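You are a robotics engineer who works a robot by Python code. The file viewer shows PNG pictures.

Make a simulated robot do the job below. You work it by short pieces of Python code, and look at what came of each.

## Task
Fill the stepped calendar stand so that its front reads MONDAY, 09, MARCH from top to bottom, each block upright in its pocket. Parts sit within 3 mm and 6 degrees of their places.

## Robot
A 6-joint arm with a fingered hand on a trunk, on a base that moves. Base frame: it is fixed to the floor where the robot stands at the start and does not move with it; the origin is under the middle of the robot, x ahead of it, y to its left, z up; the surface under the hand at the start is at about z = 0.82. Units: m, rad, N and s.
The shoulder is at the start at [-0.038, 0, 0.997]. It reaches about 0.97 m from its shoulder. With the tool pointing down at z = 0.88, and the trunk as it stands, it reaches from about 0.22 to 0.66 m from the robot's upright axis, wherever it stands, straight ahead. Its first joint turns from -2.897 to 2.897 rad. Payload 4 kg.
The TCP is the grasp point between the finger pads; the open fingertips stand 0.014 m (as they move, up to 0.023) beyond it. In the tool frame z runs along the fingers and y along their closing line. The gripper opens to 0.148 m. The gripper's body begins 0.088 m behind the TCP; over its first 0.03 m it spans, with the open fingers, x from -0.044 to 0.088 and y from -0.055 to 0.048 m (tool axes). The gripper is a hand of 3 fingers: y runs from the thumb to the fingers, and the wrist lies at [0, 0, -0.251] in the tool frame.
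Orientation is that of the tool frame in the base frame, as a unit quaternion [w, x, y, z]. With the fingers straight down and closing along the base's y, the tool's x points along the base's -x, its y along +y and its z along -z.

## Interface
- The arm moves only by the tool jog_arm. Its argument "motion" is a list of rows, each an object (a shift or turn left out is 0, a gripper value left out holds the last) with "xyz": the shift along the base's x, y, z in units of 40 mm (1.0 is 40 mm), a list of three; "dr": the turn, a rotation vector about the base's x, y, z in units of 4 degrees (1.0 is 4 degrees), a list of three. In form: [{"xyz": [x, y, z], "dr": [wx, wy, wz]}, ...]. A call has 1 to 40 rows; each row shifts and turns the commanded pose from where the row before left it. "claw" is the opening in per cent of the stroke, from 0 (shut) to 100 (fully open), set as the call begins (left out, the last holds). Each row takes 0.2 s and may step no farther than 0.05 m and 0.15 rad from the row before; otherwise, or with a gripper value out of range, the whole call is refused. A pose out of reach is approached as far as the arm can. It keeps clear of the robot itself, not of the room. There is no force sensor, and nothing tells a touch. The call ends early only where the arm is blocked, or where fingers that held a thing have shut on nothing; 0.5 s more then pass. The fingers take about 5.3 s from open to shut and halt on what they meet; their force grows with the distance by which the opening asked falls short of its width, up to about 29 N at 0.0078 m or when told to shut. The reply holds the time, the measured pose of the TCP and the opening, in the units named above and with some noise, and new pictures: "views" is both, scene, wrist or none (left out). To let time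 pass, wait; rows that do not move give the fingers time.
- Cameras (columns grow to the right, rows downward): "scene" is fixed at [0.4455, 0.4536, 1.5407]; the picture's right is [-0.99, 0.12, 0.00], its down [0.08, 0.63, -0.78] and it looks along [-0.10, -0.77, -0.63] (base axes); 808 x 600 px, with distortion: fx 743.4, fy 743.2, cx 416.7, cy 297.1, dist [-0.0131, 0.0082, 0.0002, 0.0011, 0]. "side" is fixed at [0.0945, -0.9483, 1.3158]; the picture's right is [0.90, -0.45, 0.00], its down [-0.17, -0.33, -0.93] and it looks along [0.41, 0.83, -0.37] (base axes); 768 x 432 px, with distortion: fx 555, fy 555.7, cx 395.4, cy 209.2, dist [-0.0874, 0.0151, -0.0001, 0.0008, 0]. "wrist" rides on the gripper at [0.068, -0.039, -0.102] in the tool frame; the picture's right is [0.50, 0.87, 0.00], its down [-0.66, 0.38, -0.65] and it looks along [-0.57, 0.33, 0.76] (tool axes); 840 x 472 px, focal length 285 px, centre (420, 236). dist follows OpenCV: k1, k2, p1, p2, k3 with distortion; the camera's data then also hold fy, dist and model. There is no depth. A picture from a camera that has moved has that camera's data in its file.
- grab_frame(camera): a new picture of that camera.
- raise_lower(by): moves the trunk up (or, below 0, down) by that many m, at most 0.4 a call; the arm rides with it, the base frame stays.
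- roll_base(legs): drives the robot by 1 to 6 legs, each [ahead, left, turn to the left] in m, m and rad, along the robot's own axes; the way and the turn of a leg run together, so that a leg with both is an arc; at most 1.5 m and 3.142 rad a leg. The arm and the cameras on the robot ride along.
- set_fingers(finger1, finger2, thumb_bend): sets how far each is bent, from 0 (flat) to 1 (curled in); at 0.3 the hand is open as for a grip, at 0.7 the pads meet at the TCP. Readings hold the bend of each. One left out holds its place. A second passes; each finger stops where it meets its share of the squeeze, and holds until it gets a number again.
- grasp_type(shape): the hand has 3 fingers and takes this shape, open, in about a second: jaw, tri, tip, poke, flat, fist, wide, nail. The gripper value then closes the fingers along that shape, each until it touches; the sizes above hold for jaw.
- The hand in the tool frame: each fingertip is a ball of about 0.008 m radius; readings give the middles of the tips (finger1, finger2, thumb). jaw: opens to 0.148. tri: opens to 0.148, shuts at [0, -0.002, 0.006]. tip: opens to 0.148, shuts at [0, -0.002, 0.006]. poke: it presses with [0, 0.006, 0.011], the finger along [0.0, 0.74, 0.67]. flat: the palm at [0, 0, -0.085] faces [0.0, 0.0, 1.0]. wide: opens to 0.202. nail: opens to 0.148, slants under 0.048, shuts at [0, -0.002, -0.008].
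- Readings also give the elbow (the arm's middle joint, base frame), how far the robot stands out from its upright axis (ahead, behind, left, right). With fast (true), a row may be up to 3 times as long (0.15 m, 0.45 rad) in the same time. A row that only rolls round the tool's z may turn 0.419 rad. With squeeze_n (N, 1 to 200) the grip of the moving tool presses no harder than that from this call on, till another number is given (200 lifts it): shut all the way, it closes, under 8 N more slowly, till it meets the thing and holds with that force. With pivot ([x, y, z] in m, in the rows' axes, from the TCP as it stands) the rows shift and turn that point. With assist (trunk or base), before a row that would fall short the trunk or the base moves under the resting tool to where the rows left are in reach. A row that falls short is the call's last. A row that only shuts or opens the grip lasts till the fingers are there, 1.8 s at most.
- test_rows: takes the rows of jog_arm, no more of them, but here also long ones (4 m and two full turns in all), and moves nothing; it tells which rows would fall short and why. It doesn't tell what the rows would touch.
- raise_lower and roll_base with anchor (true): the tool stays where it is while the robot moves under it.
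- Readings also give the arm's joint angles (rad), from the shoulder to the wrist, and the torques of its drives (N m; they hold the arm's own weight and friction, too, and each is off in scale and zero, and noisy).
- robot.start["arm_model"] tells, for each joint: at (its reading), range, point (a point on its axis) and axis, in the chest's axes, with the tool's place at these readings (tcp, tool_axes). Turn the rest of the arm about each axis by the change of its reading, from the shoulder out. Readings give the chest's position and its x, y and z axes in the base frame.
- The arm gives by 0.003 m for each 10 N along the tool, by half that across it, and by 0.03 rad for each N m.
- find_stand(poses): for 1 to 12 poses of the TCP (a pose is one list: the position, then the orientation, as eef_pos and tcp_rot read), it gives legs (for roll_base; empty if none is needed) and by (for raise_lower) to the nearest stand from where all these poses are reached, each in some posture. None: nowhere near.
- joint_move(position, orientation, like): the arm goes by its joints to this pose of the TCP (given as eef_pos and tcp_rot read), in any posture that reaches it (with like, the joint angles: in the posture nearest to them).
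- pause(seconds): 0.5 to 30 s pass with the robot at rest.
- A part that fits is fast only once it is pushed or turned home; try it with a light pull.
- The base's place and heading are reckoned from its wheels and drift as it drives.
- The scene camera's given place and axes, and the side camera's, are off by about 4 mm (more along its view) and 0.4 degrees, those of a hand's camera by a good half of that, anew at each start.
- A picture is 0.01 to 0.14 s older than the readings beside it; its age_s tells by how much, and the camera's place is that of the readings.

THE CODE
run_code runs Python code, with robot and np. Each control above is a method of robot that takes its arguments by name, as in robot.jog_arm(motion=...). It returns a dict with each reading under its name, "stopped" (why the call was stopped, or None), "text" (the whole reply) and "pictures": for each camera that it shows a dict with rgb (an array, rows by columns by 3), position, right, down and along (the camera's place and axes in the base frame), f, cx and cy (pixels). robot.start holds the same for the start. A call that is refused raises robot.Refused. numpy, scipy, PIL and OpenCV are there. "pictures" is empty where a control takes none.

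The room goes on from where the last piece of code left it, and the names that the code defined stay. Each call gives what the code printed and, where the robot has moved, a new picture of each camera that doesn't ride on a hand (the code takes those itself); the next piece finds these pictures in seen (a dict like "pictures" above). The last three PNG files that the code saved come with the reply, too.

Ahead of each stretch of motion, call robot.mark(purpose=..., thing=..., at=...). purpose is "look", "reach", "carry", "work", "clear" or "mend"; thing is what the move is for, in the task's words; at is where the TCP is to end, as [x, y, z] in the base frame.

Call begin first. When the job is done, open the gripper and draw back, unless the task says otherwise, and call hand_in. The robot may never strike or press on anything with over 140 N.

Request:
begin()

```text
The code runs in /workdir/runs/start0.
clock: 0.0
eef_pos: [0.3058, -0.1599, 1.0952]
tcp_rot: [0.0, 0.0, 1.0, 0.0]
width: 0.1482
shape: jaw
bend: [0.3, 0.3, 0.3]
fingertips: [[0.0711, 0.0406, 0.0061], [-0.0709, 0.0408, 0.0063], [-0.0004, -0.0818, 0.0061]]
joint angles: [0.539, -0.19, 0.0, 1.77, 0.103, 1.391, -2.121]
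joint torques: [0.42, -8.33, -0.01, -7.91, -0.09, 0.03, 0.01]
elbow: [0.0073, 0.0159, 1.3712]
trunk travel left (down, up): [-0.146, 0.17]
robot x, y, heading: [0.0032, -0.003, 0.0]
stands out: [0.389, 0.316, 0.362, 0.26]
chest position: [-0.067, 0.0003, 1.0033]
chest axes: [[0.9803, 0.0, -0.1973], [0.0, 1.0, 0.0], [0.1973, 0.0, 0.9803]]
at 0 s; pictures: scene, side
```

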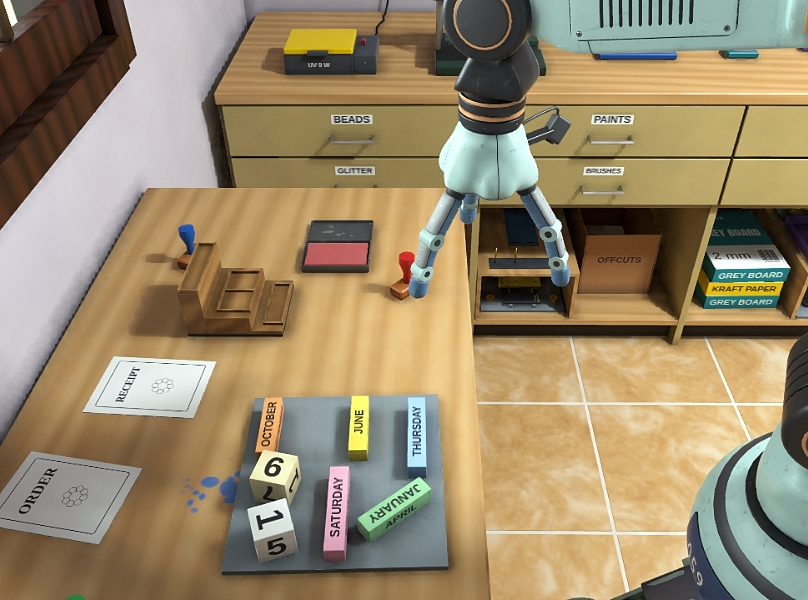

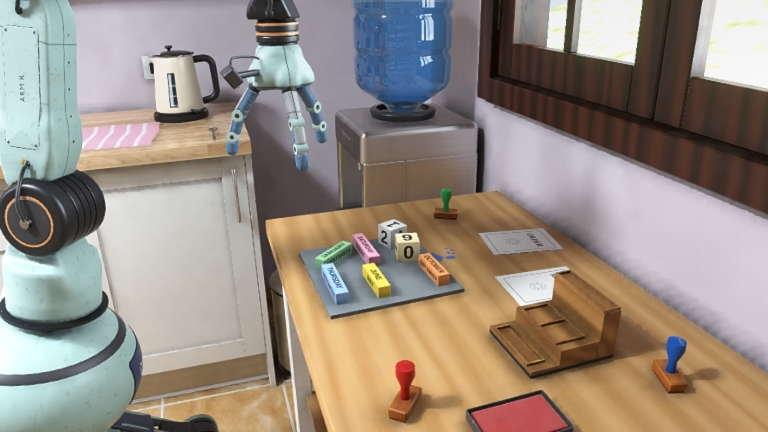

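```python
from PIL import Image
import cv2, json
print(robot.start.keys())
print(robot.start['arm_model'])
P=robot.start['pictures']
for k,v in P.items(): print(k,{a:b for a,b in v.items() if a!='rgb'})
def crop(p,box,s,name):
    im=Image.fromarray(p['rgb'] if isinstance(p,dict) else p).crop(box); im=im.resize((int(im.width*s),int(im.height*s)),Image.BICUBIC); im.save(name)
crop(P['scene'],(210,380,470,590),5,'a.png')
crop(P['side'],(290,205,480,325),7,'b.png')
w=robot.grab_frame(camera='wrist')
print(w.keys()); print(w['text'])
Image.fromarray(w['pictures']['wrist']['rgb']).save('c.png')
```

```text
dict_keys(['stopped', 'text', 'clock', 'eef_pos', 'tcp_rot', 'width', 'shape', 'bend', 'fingertips', 'joint angles', 'joint torques', 'elbow', 'trunk travel left (down, up)', 'robot x, y, heading', 'stands out', 'chest position', 'chest axes', 'pictures', 'arm_model'])
{'at': [0.53931, -0.19042, 0.0, 1.77046, 0.10315, 1.39155, -2.11988], 'range': [[-2.86234, 2.86234], [-1.46608, 2.05949], [0.0, 0.0], [0.03491, 2.56563], [-2.86234, 2.86234], [-2.00713, 2.00713], [-3.00197, 3.00197]], 'point': [[0.03, 0.0, -0.1675], [0.03, 0.0, 0.0], [0.0118, 0.0109, 0.1103], [0.0012, 0.0172, 0.3748], [0.0964, -0.0397, 0.4118], [0.2981, -0.1604, 0.4097], [0.3119, -0.1604, 0.341]], 'axis': [[0.0, 0.0, -1.0], [0.5135, 0.8581, 0.0], [0.0, 0.0, 0.0], [0.5135, 0.8581, 0.0], [0.858, -0.5135, -0.0092], [0.5116, 0.853, 0.103], [0.1973, 0.0, -0.9803]], 'slides': [False, False, False, False, False, False, False], 'tcp': [0.3475, -0.1604, 0.1639], 'tool_axes': [[-0.9803, 0.0, -0.1973], [0.0, 1.0, 0.0], [0.1973, 0.0, -0.9803]]}
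scene {'position': array([0.4455, 0.4536, 1.5407]), 'right': array([-0.9922,  0.1248,  0.    ]), 'down': array([ 0.0786,  0.6253, -0.7764]), 'along': array([-0.0969, -0.7703, -0.6302]), 'f': 743.4, 'cx': 416.7, 'cy': 297.1, 'fy': 743.2, 'dist': array([-0.0131,  0.0082,  0.0002,  0.0011,  0.    ]), 'model': 'radial', 'age_s': 0.032}
wrist {'position': array([ 0.237 , -0.1993,  1.1973]), 'right': array([-4.994e-01,  8.663e-01, -6.000e-04]), 'down': array([0.6556, 0.3784, 0.6534]), 'along': array([ 0.5663,  0.3259, -0.7569]), 'f': 285.1, 'cx': 420.0, 'cy': 236.0, 'age_s': 0.045}
side {'position': array([ 0.0945, -0.9483,  1.3158]), 'right': array([ 0.895, -0.446,  0.   ]), 'down': array([-0.1653, -0.3316, -0.9288]), 'along': array([ 0.4143,  0.8313, -0.3705]), 'f': 555.0, 'cx': 395.4, 'cy': 209.2, 'fy': 555.7, 'dist': array([-0.0874,  0.0151, -0.0001,  0.0008,  0.    ]), 'model': 'radial', 'age_s': 0.02}
dict_keys(['stopped', 'text', 'taken', 'pictures'])
taken
at 0 s; pictures: a.png, b.png, c.png
```

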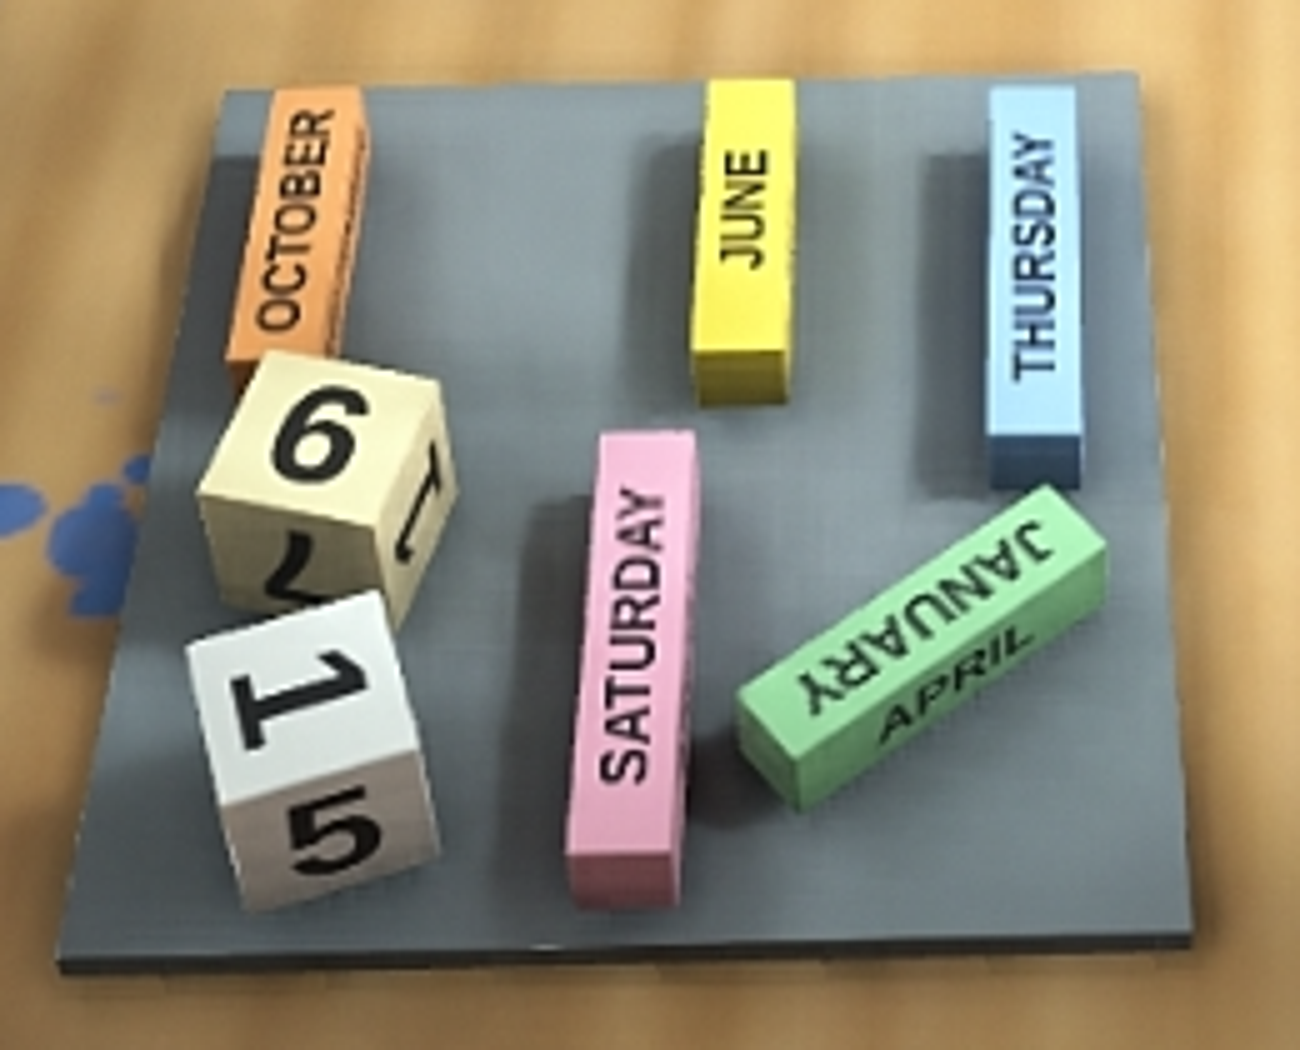

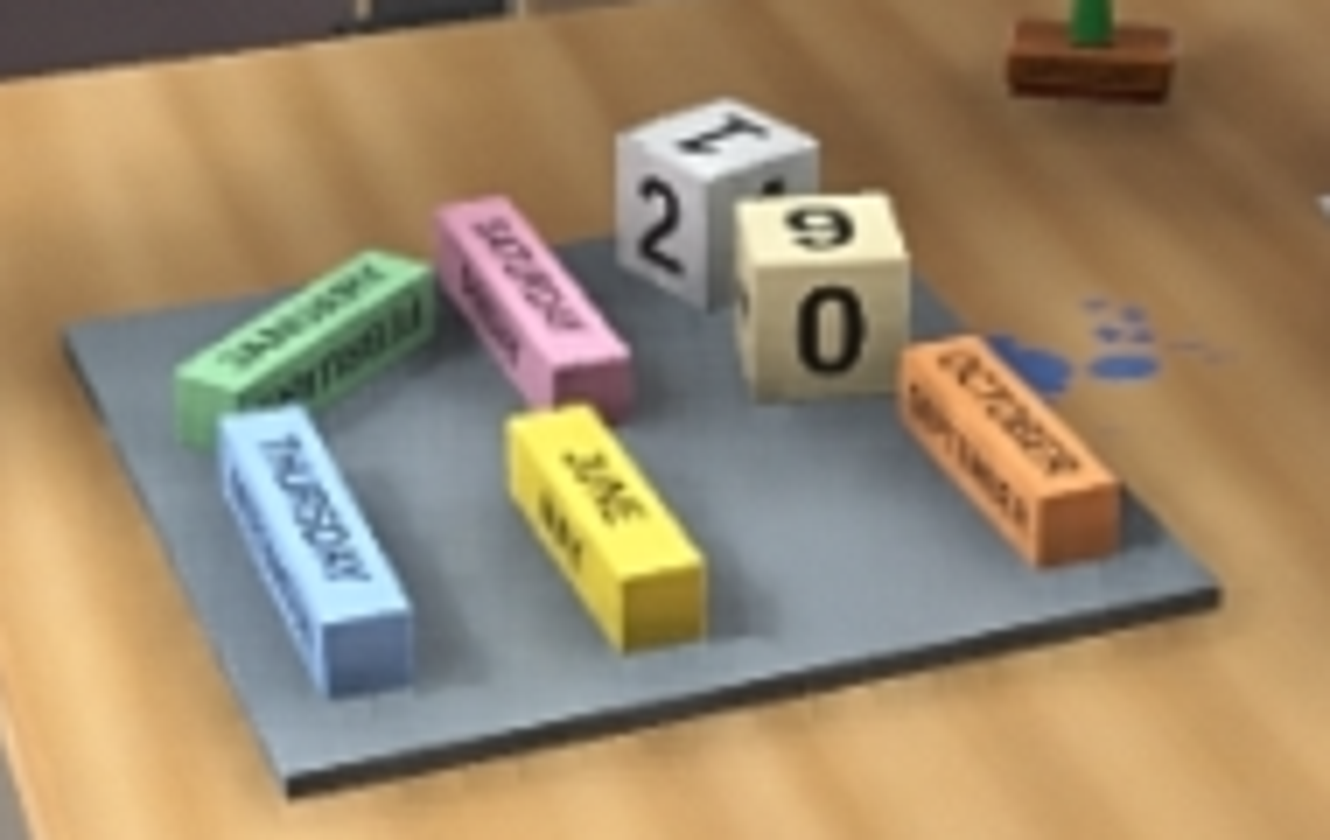

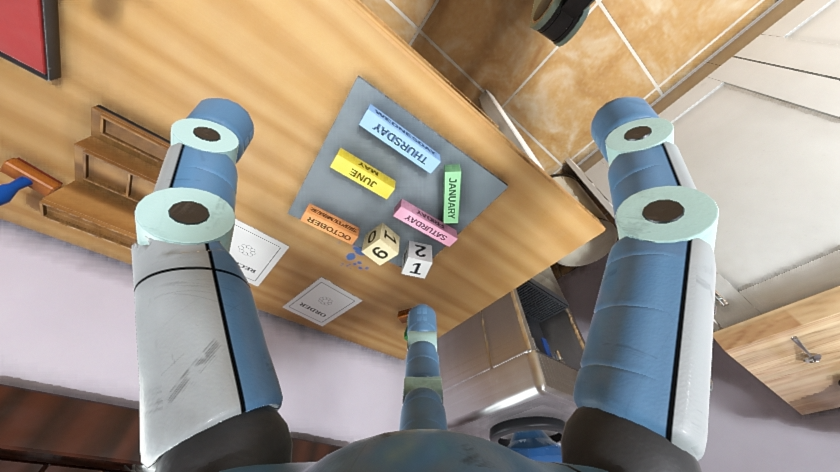

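```python
def avg(cam,n=6):
    ps=[robot.grab_frame(camera=cam)['pictures'][cam] for i in range(n)]
    p=dict(ps[-1]); p['rgb']=np.clip(np.mean([q['rgb'].astype(float) for q in ps],0)+.5,0,255).astype(np.uint8)
    for k in ['position','right','down','along']: p[k]=np.mean([q[k] for q in ps],0)
    return p
S0=avg('scene');D0=avg('side');W0=avg('wrist')
crop(S0,(165,225,305,345),9,'a.png')
crop(D0,(480,260,630,390),8,'b.png')
crop(W0,(280,70,520,300),5,'c.png')
```

```text
at 0 s; pictures: a.png, b.png, c.png
```

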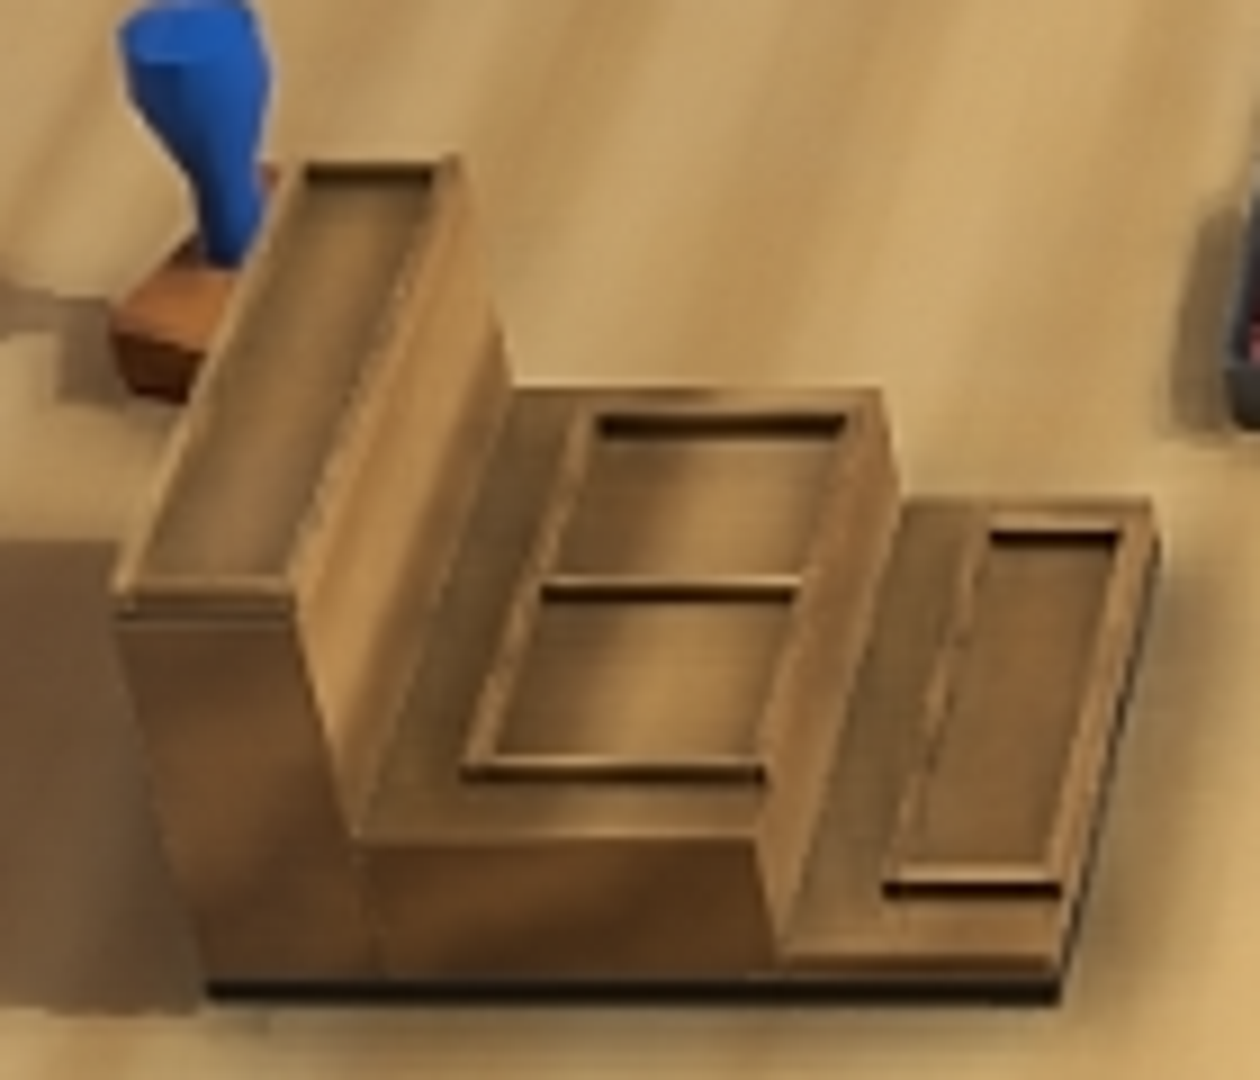

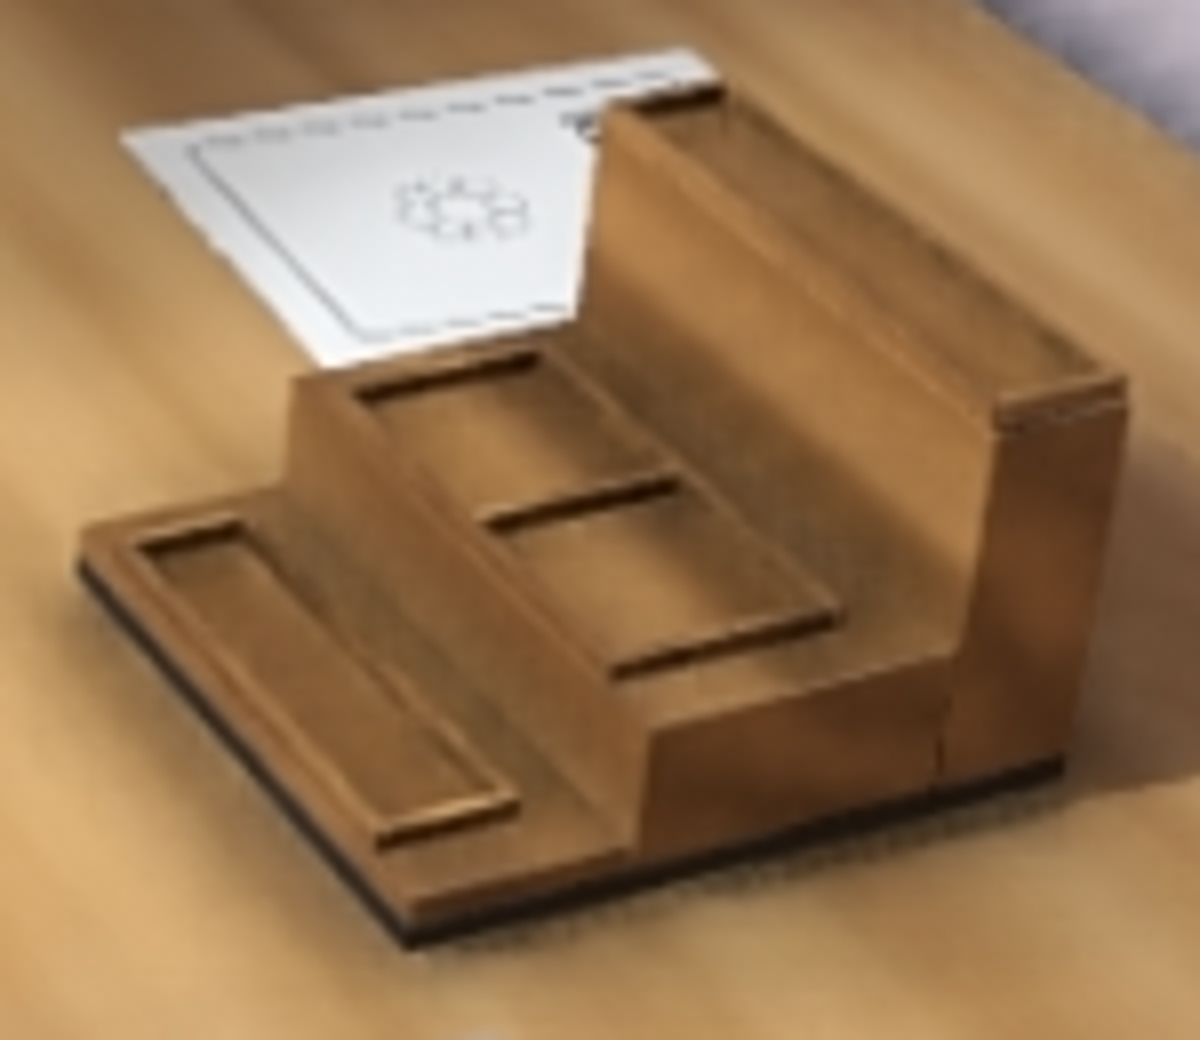

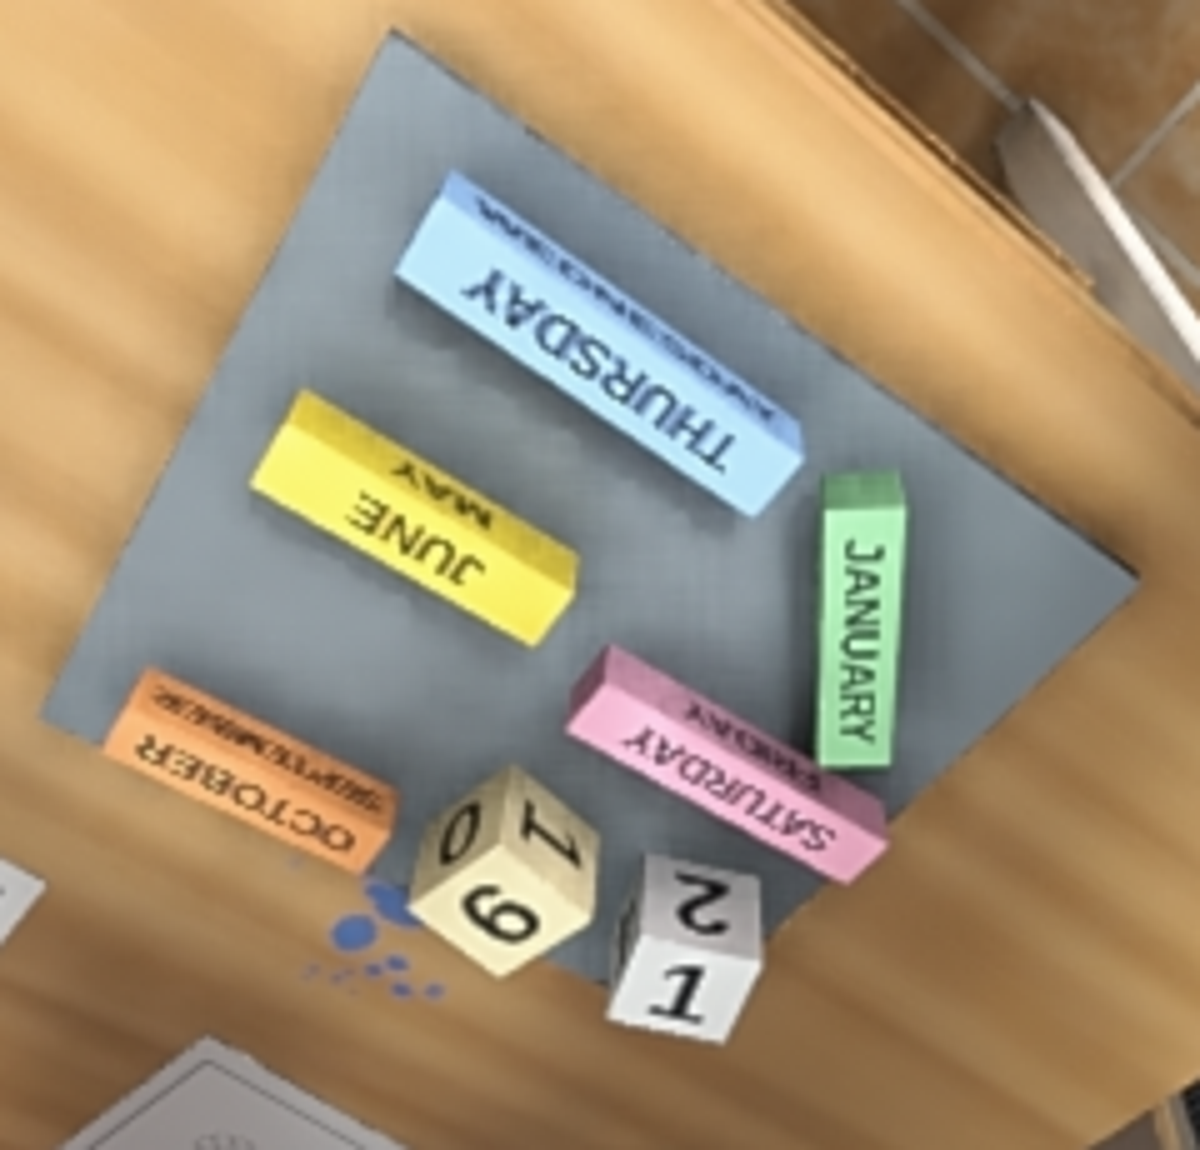

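```python
from scipy.spatial.transform import Rotation as Rot
from scipy.optimize import least_squares
np.set_printoptions(precision=4,suppress=True,linewidth=160)
def KD(p):
    return np.array([[p['f'],0,p['cx']],[0,p.get('fy',p['f']),p['cy']],[0,0,1.]]), np.array(p.get('dist',np.zeros(5)),float)
def Rc(p):
    M=np.array([p['right'],p['down'],p['along']]).T
    u,s,vt=np.linalg.svd(M); return u@vt
def ray(p,uv):
    K,D=KD(p); n=cv2.undistortPoints(np.array([[uv]],float),K,D)[0,0]
    d=Rc(p)@np.array([n[0],n[1],1]); return np.array(p['position']),d/np.linalg.norm(d)
def proj(p,X):
    K,D=KD(p); X=np.atleast_2d(X); c=(X-p['position'])@Rc(p)
    x=c[:,0]/c[:,2];y=c[:,1]/c[:,2];r2=x*x+y*y
    k=1+D[0]*r2+D[1]*r2**2+D[4]*r2**3
    xd=x*k+2*D[2]*x*y+D[3]*(r2+2*x*x); yd=y*k+D[2]*(r2+2*y*y)+2*D[3]*x*y
    return np.c_[K[0,0]*xd+K[0,2],K[1,1]*yd+K[1,2]]
def onz(p,uv,z):
    o,d=ray(p,uv); return o+d*(z-o[2])/d[2]
def tri(obs):
    A=np.zeros((3,3));b=np.zeros(3)
    for p,uv in obs:
        o,d=ray(p,uv);M=np.eye(3)-np.outer(d,d);A+=M;b+=M@o
    X=np.linalg.solve(A,b)
    return X,[np.round(proj(p,X)[0]-uv,1) for p,uv in obs]
def cc(box,s): return lambda u,v: np.array([box[0]+u/s,box[1]+v/s])
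sm=cc((210,380),5); dm=cc((290,205),7); wm=cc((280,70),5); ss=cc((165,225),9); ds=cc((480,260),8)
pts={
'mat--':[(S0,sm(1138,72)),(D0,dm(287,780)),(W0,wm(392,32))],
'mat+-':[(S0,sm(224,90)),(D0,dm(1220,586)),(W0,wm(42,716))],
'mat-+':[(S0,sm(1193,932)),(D0,dm(62,328)),(W0,wm(1138,580))],
'blue--':[(S0,sm(1075,86)),(D0,dm(324,622))],
'blue+-':[(S0,sm(991,87)),(D0,dm(410,608)),(W0,wm(394,272))],
'blue++':[(S0,sm(988,434)),(D0,dm(300,405)),(W0,wm(755,519))],
'blue-+':[(S0,sm(1081,433)),(D0,dm(219,414)),(W0,wm(803,462))],
'yel+-':[(S0,sm(710,80)),(D0,dm(705,562)),(W0,wm(250,485))],
'yel++':[(S0,sm(694,349)),(D0,dm(588,402)),(W0,wm(537,647))],
'cr--':[(S0,sm(441,381)),(D0,dm(752,266)),(W0,wm(503,835))],
'cr+-':[(S0,sm(270,348)),(D0,dm(910,262)),(W0,wm(408,908))],
'cr++':[(S0,sm(197,491)),(D0,dm(886,192)),(W0,wm(500,978))],
'cr-+':[(S0,sm(374,526)),(D0,dm(735,199)),(W0,wm(594,912))],
'wh--':[(S0,sm(380,591)),(D0,dm(708,177)),(W0,wm(640,933))],
'wh+-':[(S0,sm(186,647)),(D0,dm(820,142)),(W0,wm(607,1018))],
'wh++':[(S0,sm(222,806)),(D0,dm(728,97)),(W0,wm(725,1044))],
'wh-+':[(S0,sm(418,749)),(D0,dm(617,134)),(W0,wm(763,960))],
'st top -+':[(S0,ss(294,592)),(D0,ds(607,103))],
'st top ++':[(S0,ss(114,592)),(D0,ds(724,82))],
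'st top --':[(S0,ss(458,156)),(D0,ds(997,405))],
'st top +-':[(S0,ss(295,156)),(D0,ds(1128,376))],
'st mid -+':[(S0,ss(755,838)),(D0,ds(295,378))],
'st mid --':[(S0,ss(880,388)),(D0,ds(652,733))],
'st low -+':[(S0,ss(1055,958)),(D0,ds(80,530))],
'st low --':[(S0,ss(1152,497)),(D0,ds(410,900))],
'st bot -+':[(S0,ss(1058,1005)),(D0,ds(78,572))],
}
for k,o in pts.items(): print(k,*tri(o))
```

```text
mat-- [ 0.3378 -0.2207  0.8252] [array([-3.7, -2.3]), array([-2. ,  1.3]), array([2.6, 0.4])]
mat+- [ 0.5764 -0.2444  0.8266] [array([-3.3, -3.2]), array([-1.7,  1.5]), array([ 2. , -0.1])]
mat-+ [0.3629 0.0284 0.8252] [array([-4.5, -2.1]), array([-1.3,  1.2]), array([2.2, 0.3])]
blue-- [ 0.3577 -0.1929  0.8486] [array([-3.2, -0.6]), array([-2.5,  0.5])]
blue+- [ 0.3788 -0.199   0.8485] [array([-3.5, -2.8]), array([-1.4,  1.3]), array([3. , 0.1])]
blue++ [ 0.3923 -0.0893  0.8485] [array([-3.8, -2.3]), array([-1.3,  1.2]), array([2.2, 0.1])]
blue-+ [ 0.3711 -0.0867  0.8492] [array([-4. , -2.5]), array([-1.2,  1.3]), array([2.7, 0.2])]
yel+- [ 0.45   -0.211   0.8489] [array([-3.9, -3.3]), array([-1.6,  1.4]), array([ 2.9, -0.2])]
yel++ [ 0.4588 -0.123   0.8493] [array([-4.1, -2.8]), array([-1.7,  1.4]), array([2. , 0.1])]
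cr-- [ 0.5155 -0.1056  0.868 ] [array([-3.4, -3.2]), array([-1.5,  1.9]), array([1.8, 0.8])]
cr+- [ 0.5557 -0.1201  0.8684] [array([-4.3, -3.3]), array([-1.6,  1.2]), array([ 1.8, -0.6])]
cr++ [ 0.57   -0.0807  0.8696] [array([-4.3, -3.6]), array([-1.4,  1.5]), array([ 2. , -0.2])]
cr-+ [ 0.5301 -0.0665  0.8687] [array([-3.5, -3.3]), array([-1.4,  1.9]), array([1.8, 0.9])]
wh-- [ 0.5297 -0.0495  0.869 ] [array([-4.5, -3.6]), array([-1.5,  1.8]), array([2.1, 0.4])]
wh+- [ 0.5706 -0.0402  0.8689] [array([-4.5, -3.7]), array([-1.3,  1.5]), array([ 2. , -0.1])]
wh++ [0.5612 0.0008 0.8697] [array([-4.7, -3.3]), array([-1.3,  1.2]), array([ 1.7, -0.2])]
wh-+ [ 0.521  -0.0083  0.8685] [array([-4.2, -3.1]), array([-1.3,  1.5]), array([1.8, 0.3])]
st top -+ [ 0.6499 -0.3811  0.9048] [array([-3.4, -2.4]), array([-3. ,  2.1])]
st top ++ [ 0.6772 -0.3847  0.9045] [array([-3.2, -2.4]), array([-2.8,  2. ])]
st top -- [ 0.6348 -0.4971  0.905 ] [array([-3.2, -2.5]), array([-3.6,  2.5])]
st top +- [ 0.6621 -0.5011  0.905 ] [array([-3.3, -2.7]), array([-3.6,  2.7])]
st mid -+ [ 0.5867 -0.3713  0.8559] [array([-3.5, -2. ]), array([-3.2,  1.8])]
st mid -- [ 0.5712 -0.4901  0.8549] [array([-3. , -1.9]), array([-3.5,  2. ])]
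st low -+ [ 0.5426 -0.3648  0.831 ] [array([-3.5, -1.8]), array([-3.2,  1.6])]
st low -- [ 0.5272 -0.4835  0.8316] [array([-3. , -1.6]), array([-3.4,  1.8])]
st bot -+ [ 0.5432 -0.3645  0.8211] [array([-3.4, -1.7]), array([-3.2,  1.6])]
at 0 s; pictures: none, as the robot has not moved
```

```python
crop(S0,(390,90,590,310),5,'a.png')
crop(D0,(210,20,345,180),7,'b.png')
crop(D0,(308,212,428,272),11,'c.png')
for n,uv in dict(red=(402,290),blue=(183,260),pad1=(302,272),pad2=(369,272),edge1=(486,540),edge2=(466,200),rec1=(216,362),rec2=(193,418)).items(): print(n,onz(S0,np.array(uv)+[-3.5,-2],0.821))
print(robot.start['text'])
```

```text
red [ 0.3602 -0.452   0.821 ]
blue [ 0.7097 -0.5762  0.821 ]
pad1 [ 0.515  -0.5185  0.821 ]
pad2 [ 0.4079 -0.505   0.821 ]
edge1 [ 0.3156 -0.0004  0.821 ]
edge2 [ 0.2152 -0.7025  0.821 ]
rec1 [ 0.6345 -0.3236  0.821 ]
rec2 [ 0.655  -0.2219  0.821 ]
clock: 0.0
eef_pos: [0.3058, -0.1599, 1.0952]
tcp_rot: [0.0, 0.0, 1.0, 0.0]
width: 0.1482
shape: jaw
bend: [0.3, 0.3, 0.3]
fingertips: [[0.0711, 0.0406, 0.0061], [-0.0709, 0.0408, 0.0063], [-0.0004, -0.0818, 0.0061]]
joint angles: [0.539, -0.19, 0.0, 1.77, 0.103, 1.391, -2.121]
joint torques: [0.42, -8.33, -0.01, -7.91, -0.09, 0.03, 0.01]
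elbow: [0.0073, 0.0159, 1.3712]
trunk travel left (down, up): [-0.146, 0.17]
robot x, y, heading: [0.0032, -0.003, 0.0]
stands out: [0.389, 0.316, 0.362, 0.26]
chest position: [-0.067, 0.0003, 1.0033]
chest axes: [[0.9803, 0.0, -0.1973], [0.0, 1.0, 0.0], [0.1973, 0.0, 0.9803]]
at 0 s; pictures: a.png, b.png, c.png
```

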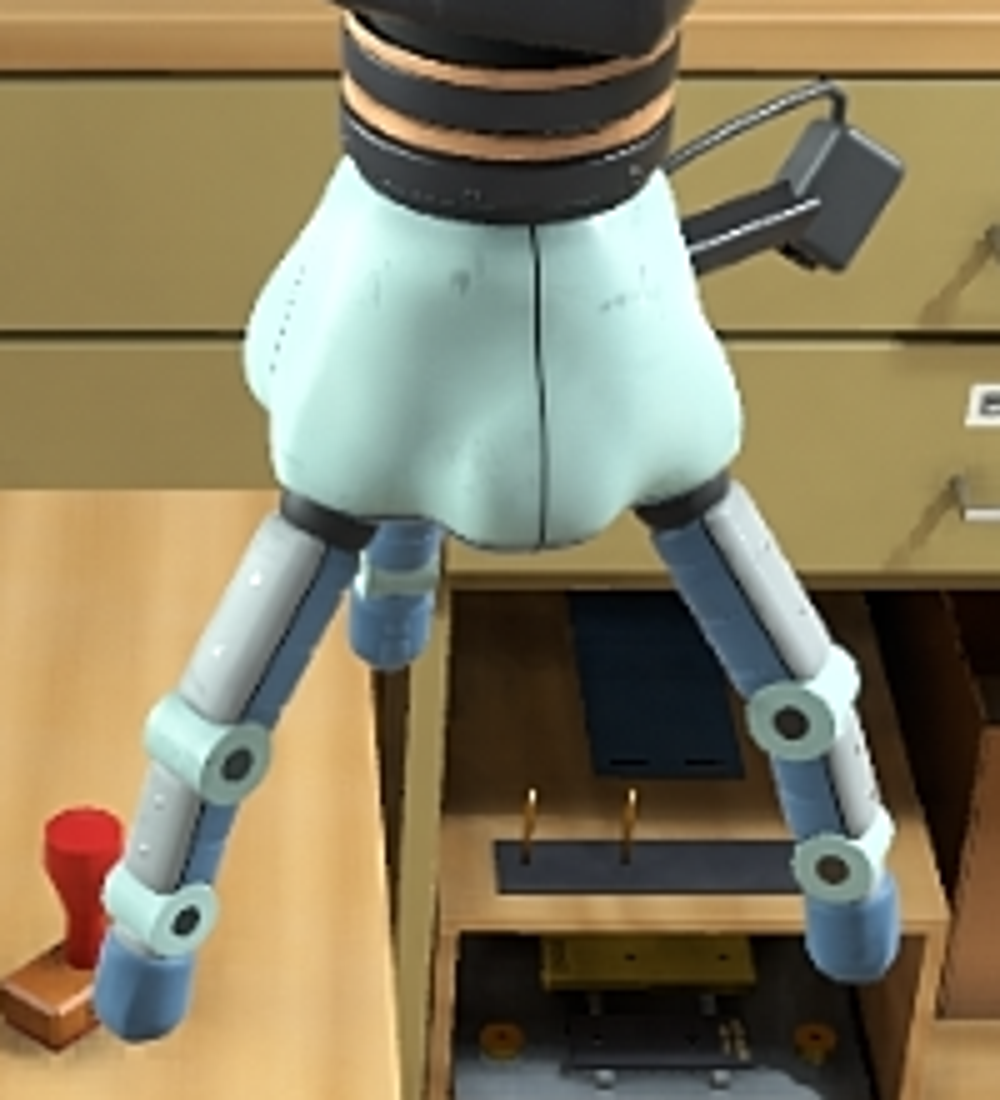

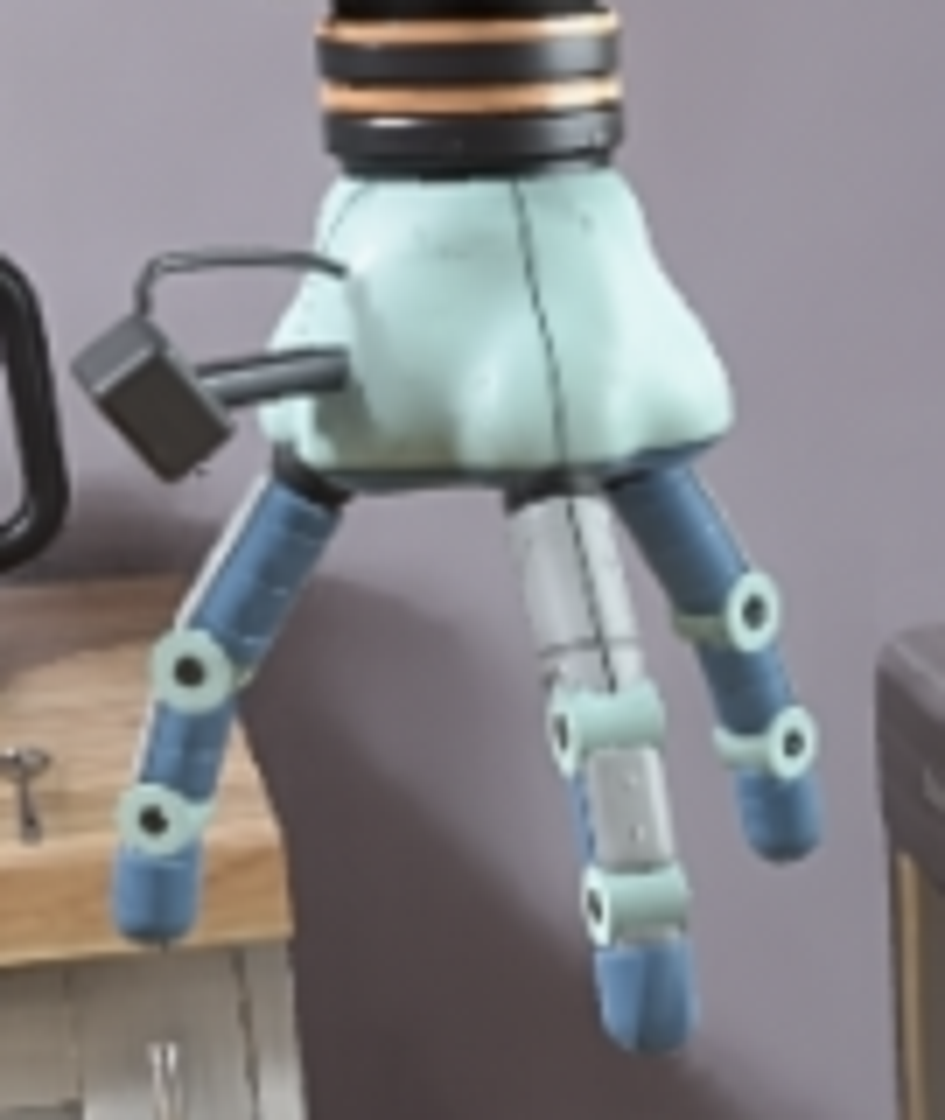

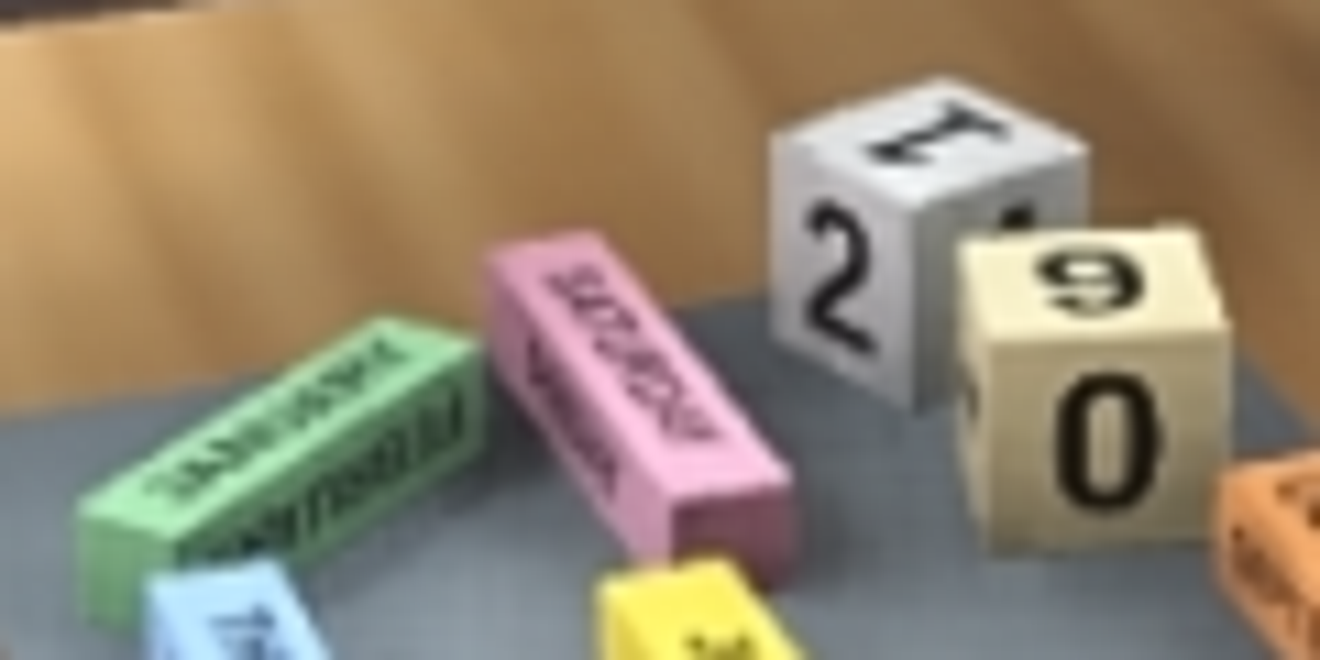

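```python
st=robot.start
def Rq(q): return Rot.from_quat([q[1],q[2],q[3],q[0]]).as_matrix()
def qR(R):
    q=Rot.from_matrix(R).as_quat(); return [float(q[3]),float(q[0]),float(q[1]),float(q[2])]
sh=cc((390,90),5); dh=cc((210,20),7)
R0=Rq(st['tcp_rot']);p0=np.array(st['eef_pos'])
for n,a,b in [('f1 tip',(853,940),(156,902)),('f1 k2',(845,857),(165,818)),('f1 k1',(805,702),(198,668)),('f2 tip',(140,998),(780,820)),('f2 k2',(160,908),(765,742)),('f2 k1',(208,750),(725,615))]:
    X,e=tri([(S0,sh(*a)),(D0,dh(*b))]); print(n,R0.T@(X-p0),e)
AM=st['arm_model']
Q0=np.array(AM['at']);RNG=np.array(AM['range']);PT=np.array(AM['point']);AX=np.array(AM['axis'])
def rv(a,t): 
    a=np.array(a,float); return Rot.from_rotvec(a/np.linalg.norm(a)*t).as_matrix()
def fk(q,ch):
    R=np.eye(3);t=np.zeros(3);js=[]
    for i in range(7):
        js.append(ch[0]+ch[1]@(R@PT[i]+t))
        if i==2: continue
        Ri=rv(AX[i],q[i]-Q0[i]); t=R@(PT[i]-Ri@PT[i])+t; R=R@Ri
    return ch[0]+ch[1]@(R@np.array(AM['tcp'])+t), ch[1]@R@np.array(AM['tool_axes']).T, np.array(js)
def chest(r): return (np.array(r['chest position']),np.array(r['chest axes']).T)
IDX=[0,1,3,4,5,6]
def ik(p,R,ch,q0):
    q=np.array(q0,float)
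    def f(x):
        q[IDX]=x; a,b,_=fk(q,ch); return np.r_[a-p,0.2*Rot.from_matrix(b@R.T).as_rotvec()]
    s=least_squares(f,q[IDX].copy(),method='lm'); q[IDX]=s.x
    return q.copy(),np.linalg.norm(s.fun)
print(fk(np.array(st['joint angles']),chest(st)))
# top map
def topmap(p,z,x0,x1,y0,y1,res=0.0005):
    xs=np.arange(x1,x0,-res); ys=np.arange(y1,y0,-res)
    Y,X=np.meshgrid(ys,xs); uv=proj(p,np.c_[X.ravel(),Y.ravel(),np.full(X.size,z)]).astype(np.float32)
    im=cv2.remap(p['rgb'],uv[:,0].reshape(X.shape),uv[:,1].reshape(X.shape),cv2.INTER_CUBIC)
    for x in np.arange(np.ceil(x0*20)/20,x1,0.05):
        r=int((x1-x)/res); cv2.line(im,(0,r),(im.shape[1],r),(255,255,255),1); cv2.putText(im,'%.2f'%x,(2,r-2),0,0.5,(255,0,0),1)
    for y in np.arange(np.ceil(y0*20)/20,y1,0.05):
        c=int((y1-y)/res); cv2.line(im,(c,0),(c,im.shape[0]),(255,255,255),1); cv2.putText(im,'%.2f'%y,(c+2,12),0,0.5,(255,0,0),1)
    return im
Image.fromarray(topmap(S0,0.822,0.2,0.8,-0.72,0.2,0.0007)).save('a.png')
for n,uv in dict(g1=(1048,482),g2=(1107,541),g3=(797,757),g4=(737,694),p1=(697,430),p2=(678,850),p3=(567,853),p4=(601,432)).items(): print(n,onz(S0,sm(*uv)+[-4,-2.6],0.8487))
```

```text
f1 tip [0.073  0.0513 0.0046] [array([-1.9,  0.2]), array([-1.2, -0.1])]
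f1 k2 [ 0.0696  0.0489 -0.0143] [array([-1.9,  0.2]), array([-1.3, -0.2])]
f1 k1 [ 0.0601  0.0424 -0.0473] [array([-1.4,  0.1]), array([-0.9, -0.1])]
f2 tip [-0.0702  0.0513  0.0041] [array([-2.5, -0.6]), array([-1.5,  0.4])]
f2 k2 [-0.0662  0.0483 -0.0153] [array([-2.8, -0.7]), array([-1.7,  0.4])]
f2 k1 [-0.0562  0.0419 -0.0467] [array([-2.7, -0.7]), array([-1.6,  0.4])]
(array([ 0.3063, -0.1602,  1.0954]), array([[-0.9999, -0.0015,  0.0004],
       [-0.0015,  1.    , -0.0004],
       [-0.0004, -0.0004, -0.9999]]), array([[-0.0706,  0.0003,  0.8332],
       [-0.0376,  0.0003,  0.9974],
       [-0.0336,  0.0112,  1.1091],
       [ 0.0083,  0.0174,  1.3705],
       [ 0.1089, -0.0395,  1.388 ],
       [ 0.3062, -0.1601,  1.3461],
       [ 0.3063, -0.1601,  1.276 ]]))
g1 [ 0.3804 -0.0744  0.8487]
g2 [ 0.3692 -0.0565  0.8487]
g3 [ 0.4426 -0.0094  0.8487]
g4 [ 0.4544 -0.0267  0.8487]
p1 [ 0.4593 -0.0991  0.8487]
p2 [0.4689 0.0099 0.8487]
p3 [0.4919 0.0077 0.8487]
p4 [ 0.4814 -0.1013  0.8487]
at 0 s; pictures: a.png
```

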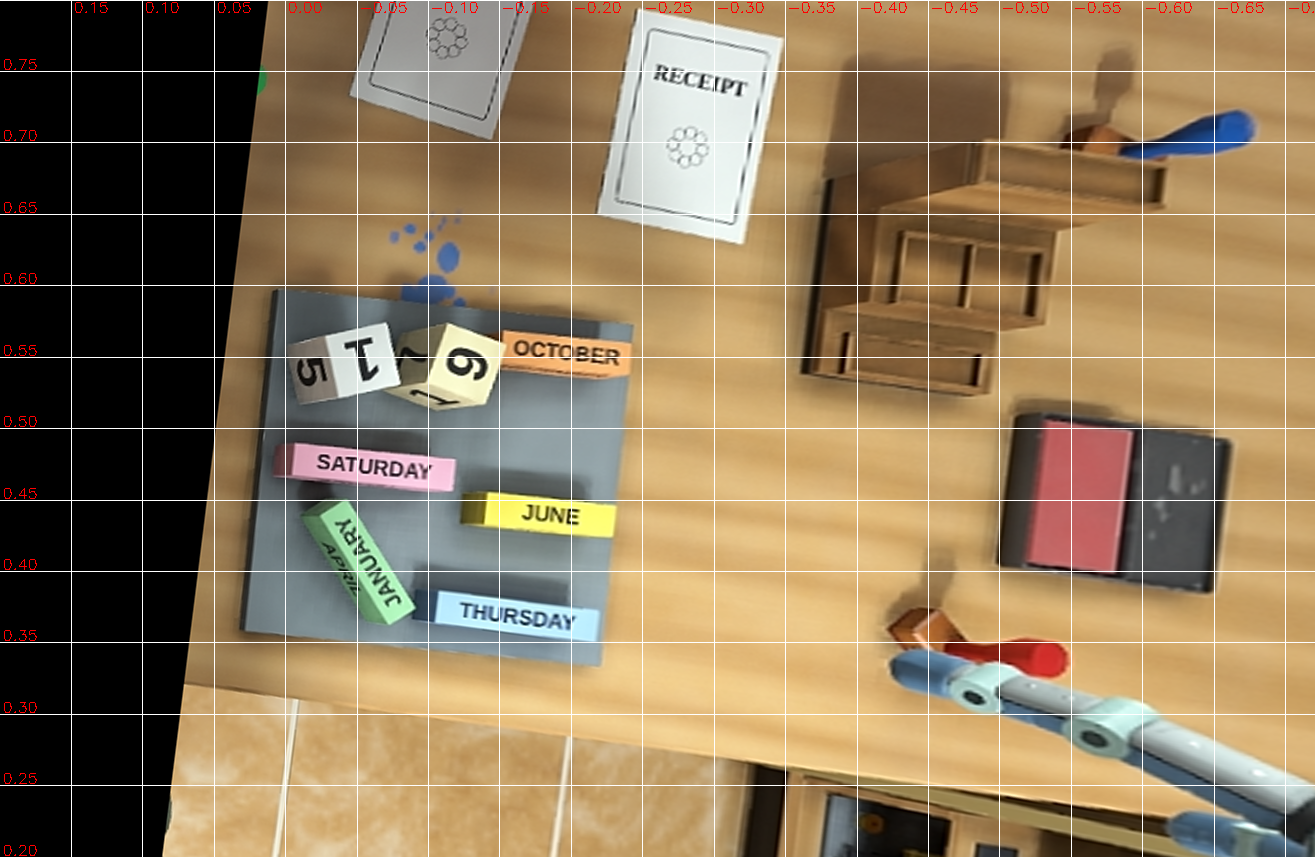

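```python
robot.mark(purpose='reach',thing='month block (MARCH)',at=[0.412,-0.042,0.85])
r=robot.set_fingers(finger1=0.39,finger2=0.39,thumb_bend=1.0)
print(r['text'])
S1=avg('scene',3);D1=avg('side',3);W1=avg('wrist',3)
crop(S1,(390,90,590,310),4,'a.png')
crop(D1,(210,20,345,180),6,'b.png')
Image.fromarray(W1['rgb']).save('c.png')
```

```text
clock: 1.3
eef_pos: [0.3058, -0.1599, 1.0952]
tcp_rot: [0.0, 0.0, 1.0, 0.0]
width: 0.0495
shape: fingers
bend: [0.38, 0.38, 0.82]
fingertips: [[0.0571, 0.0336, 0.0056], [-0.0571, 0.0329, 0.0069], [0.0, 0.0166, -0.0192]]
joint angles: [0.539, -0.19, 0.0, 1.77, 0.103, 1.391, -2.121]
joint torques: [0.51, -8.41, -0.1, -7.97, -0.05, 0.03, 0.0]
elbow: [0.0073, 0.0159, 1.3712]
trunk travel left (down, up): [-0.146, 0.17]
robot x, y, heading: [0.0032, -0.003, 0.0]
stands out: [0.382, 0.316, 0.362, 0.26]
chest position: [-0.067, 0.0003, 1.0033]
chest axes: [[0.9803, 0.0, -0.1973], [0.0, 1.0, 0.0], [0.1973, 0.0, 0.9803]]
at 1 s; pictures: scene, side, a.png, b.png, c.png
```

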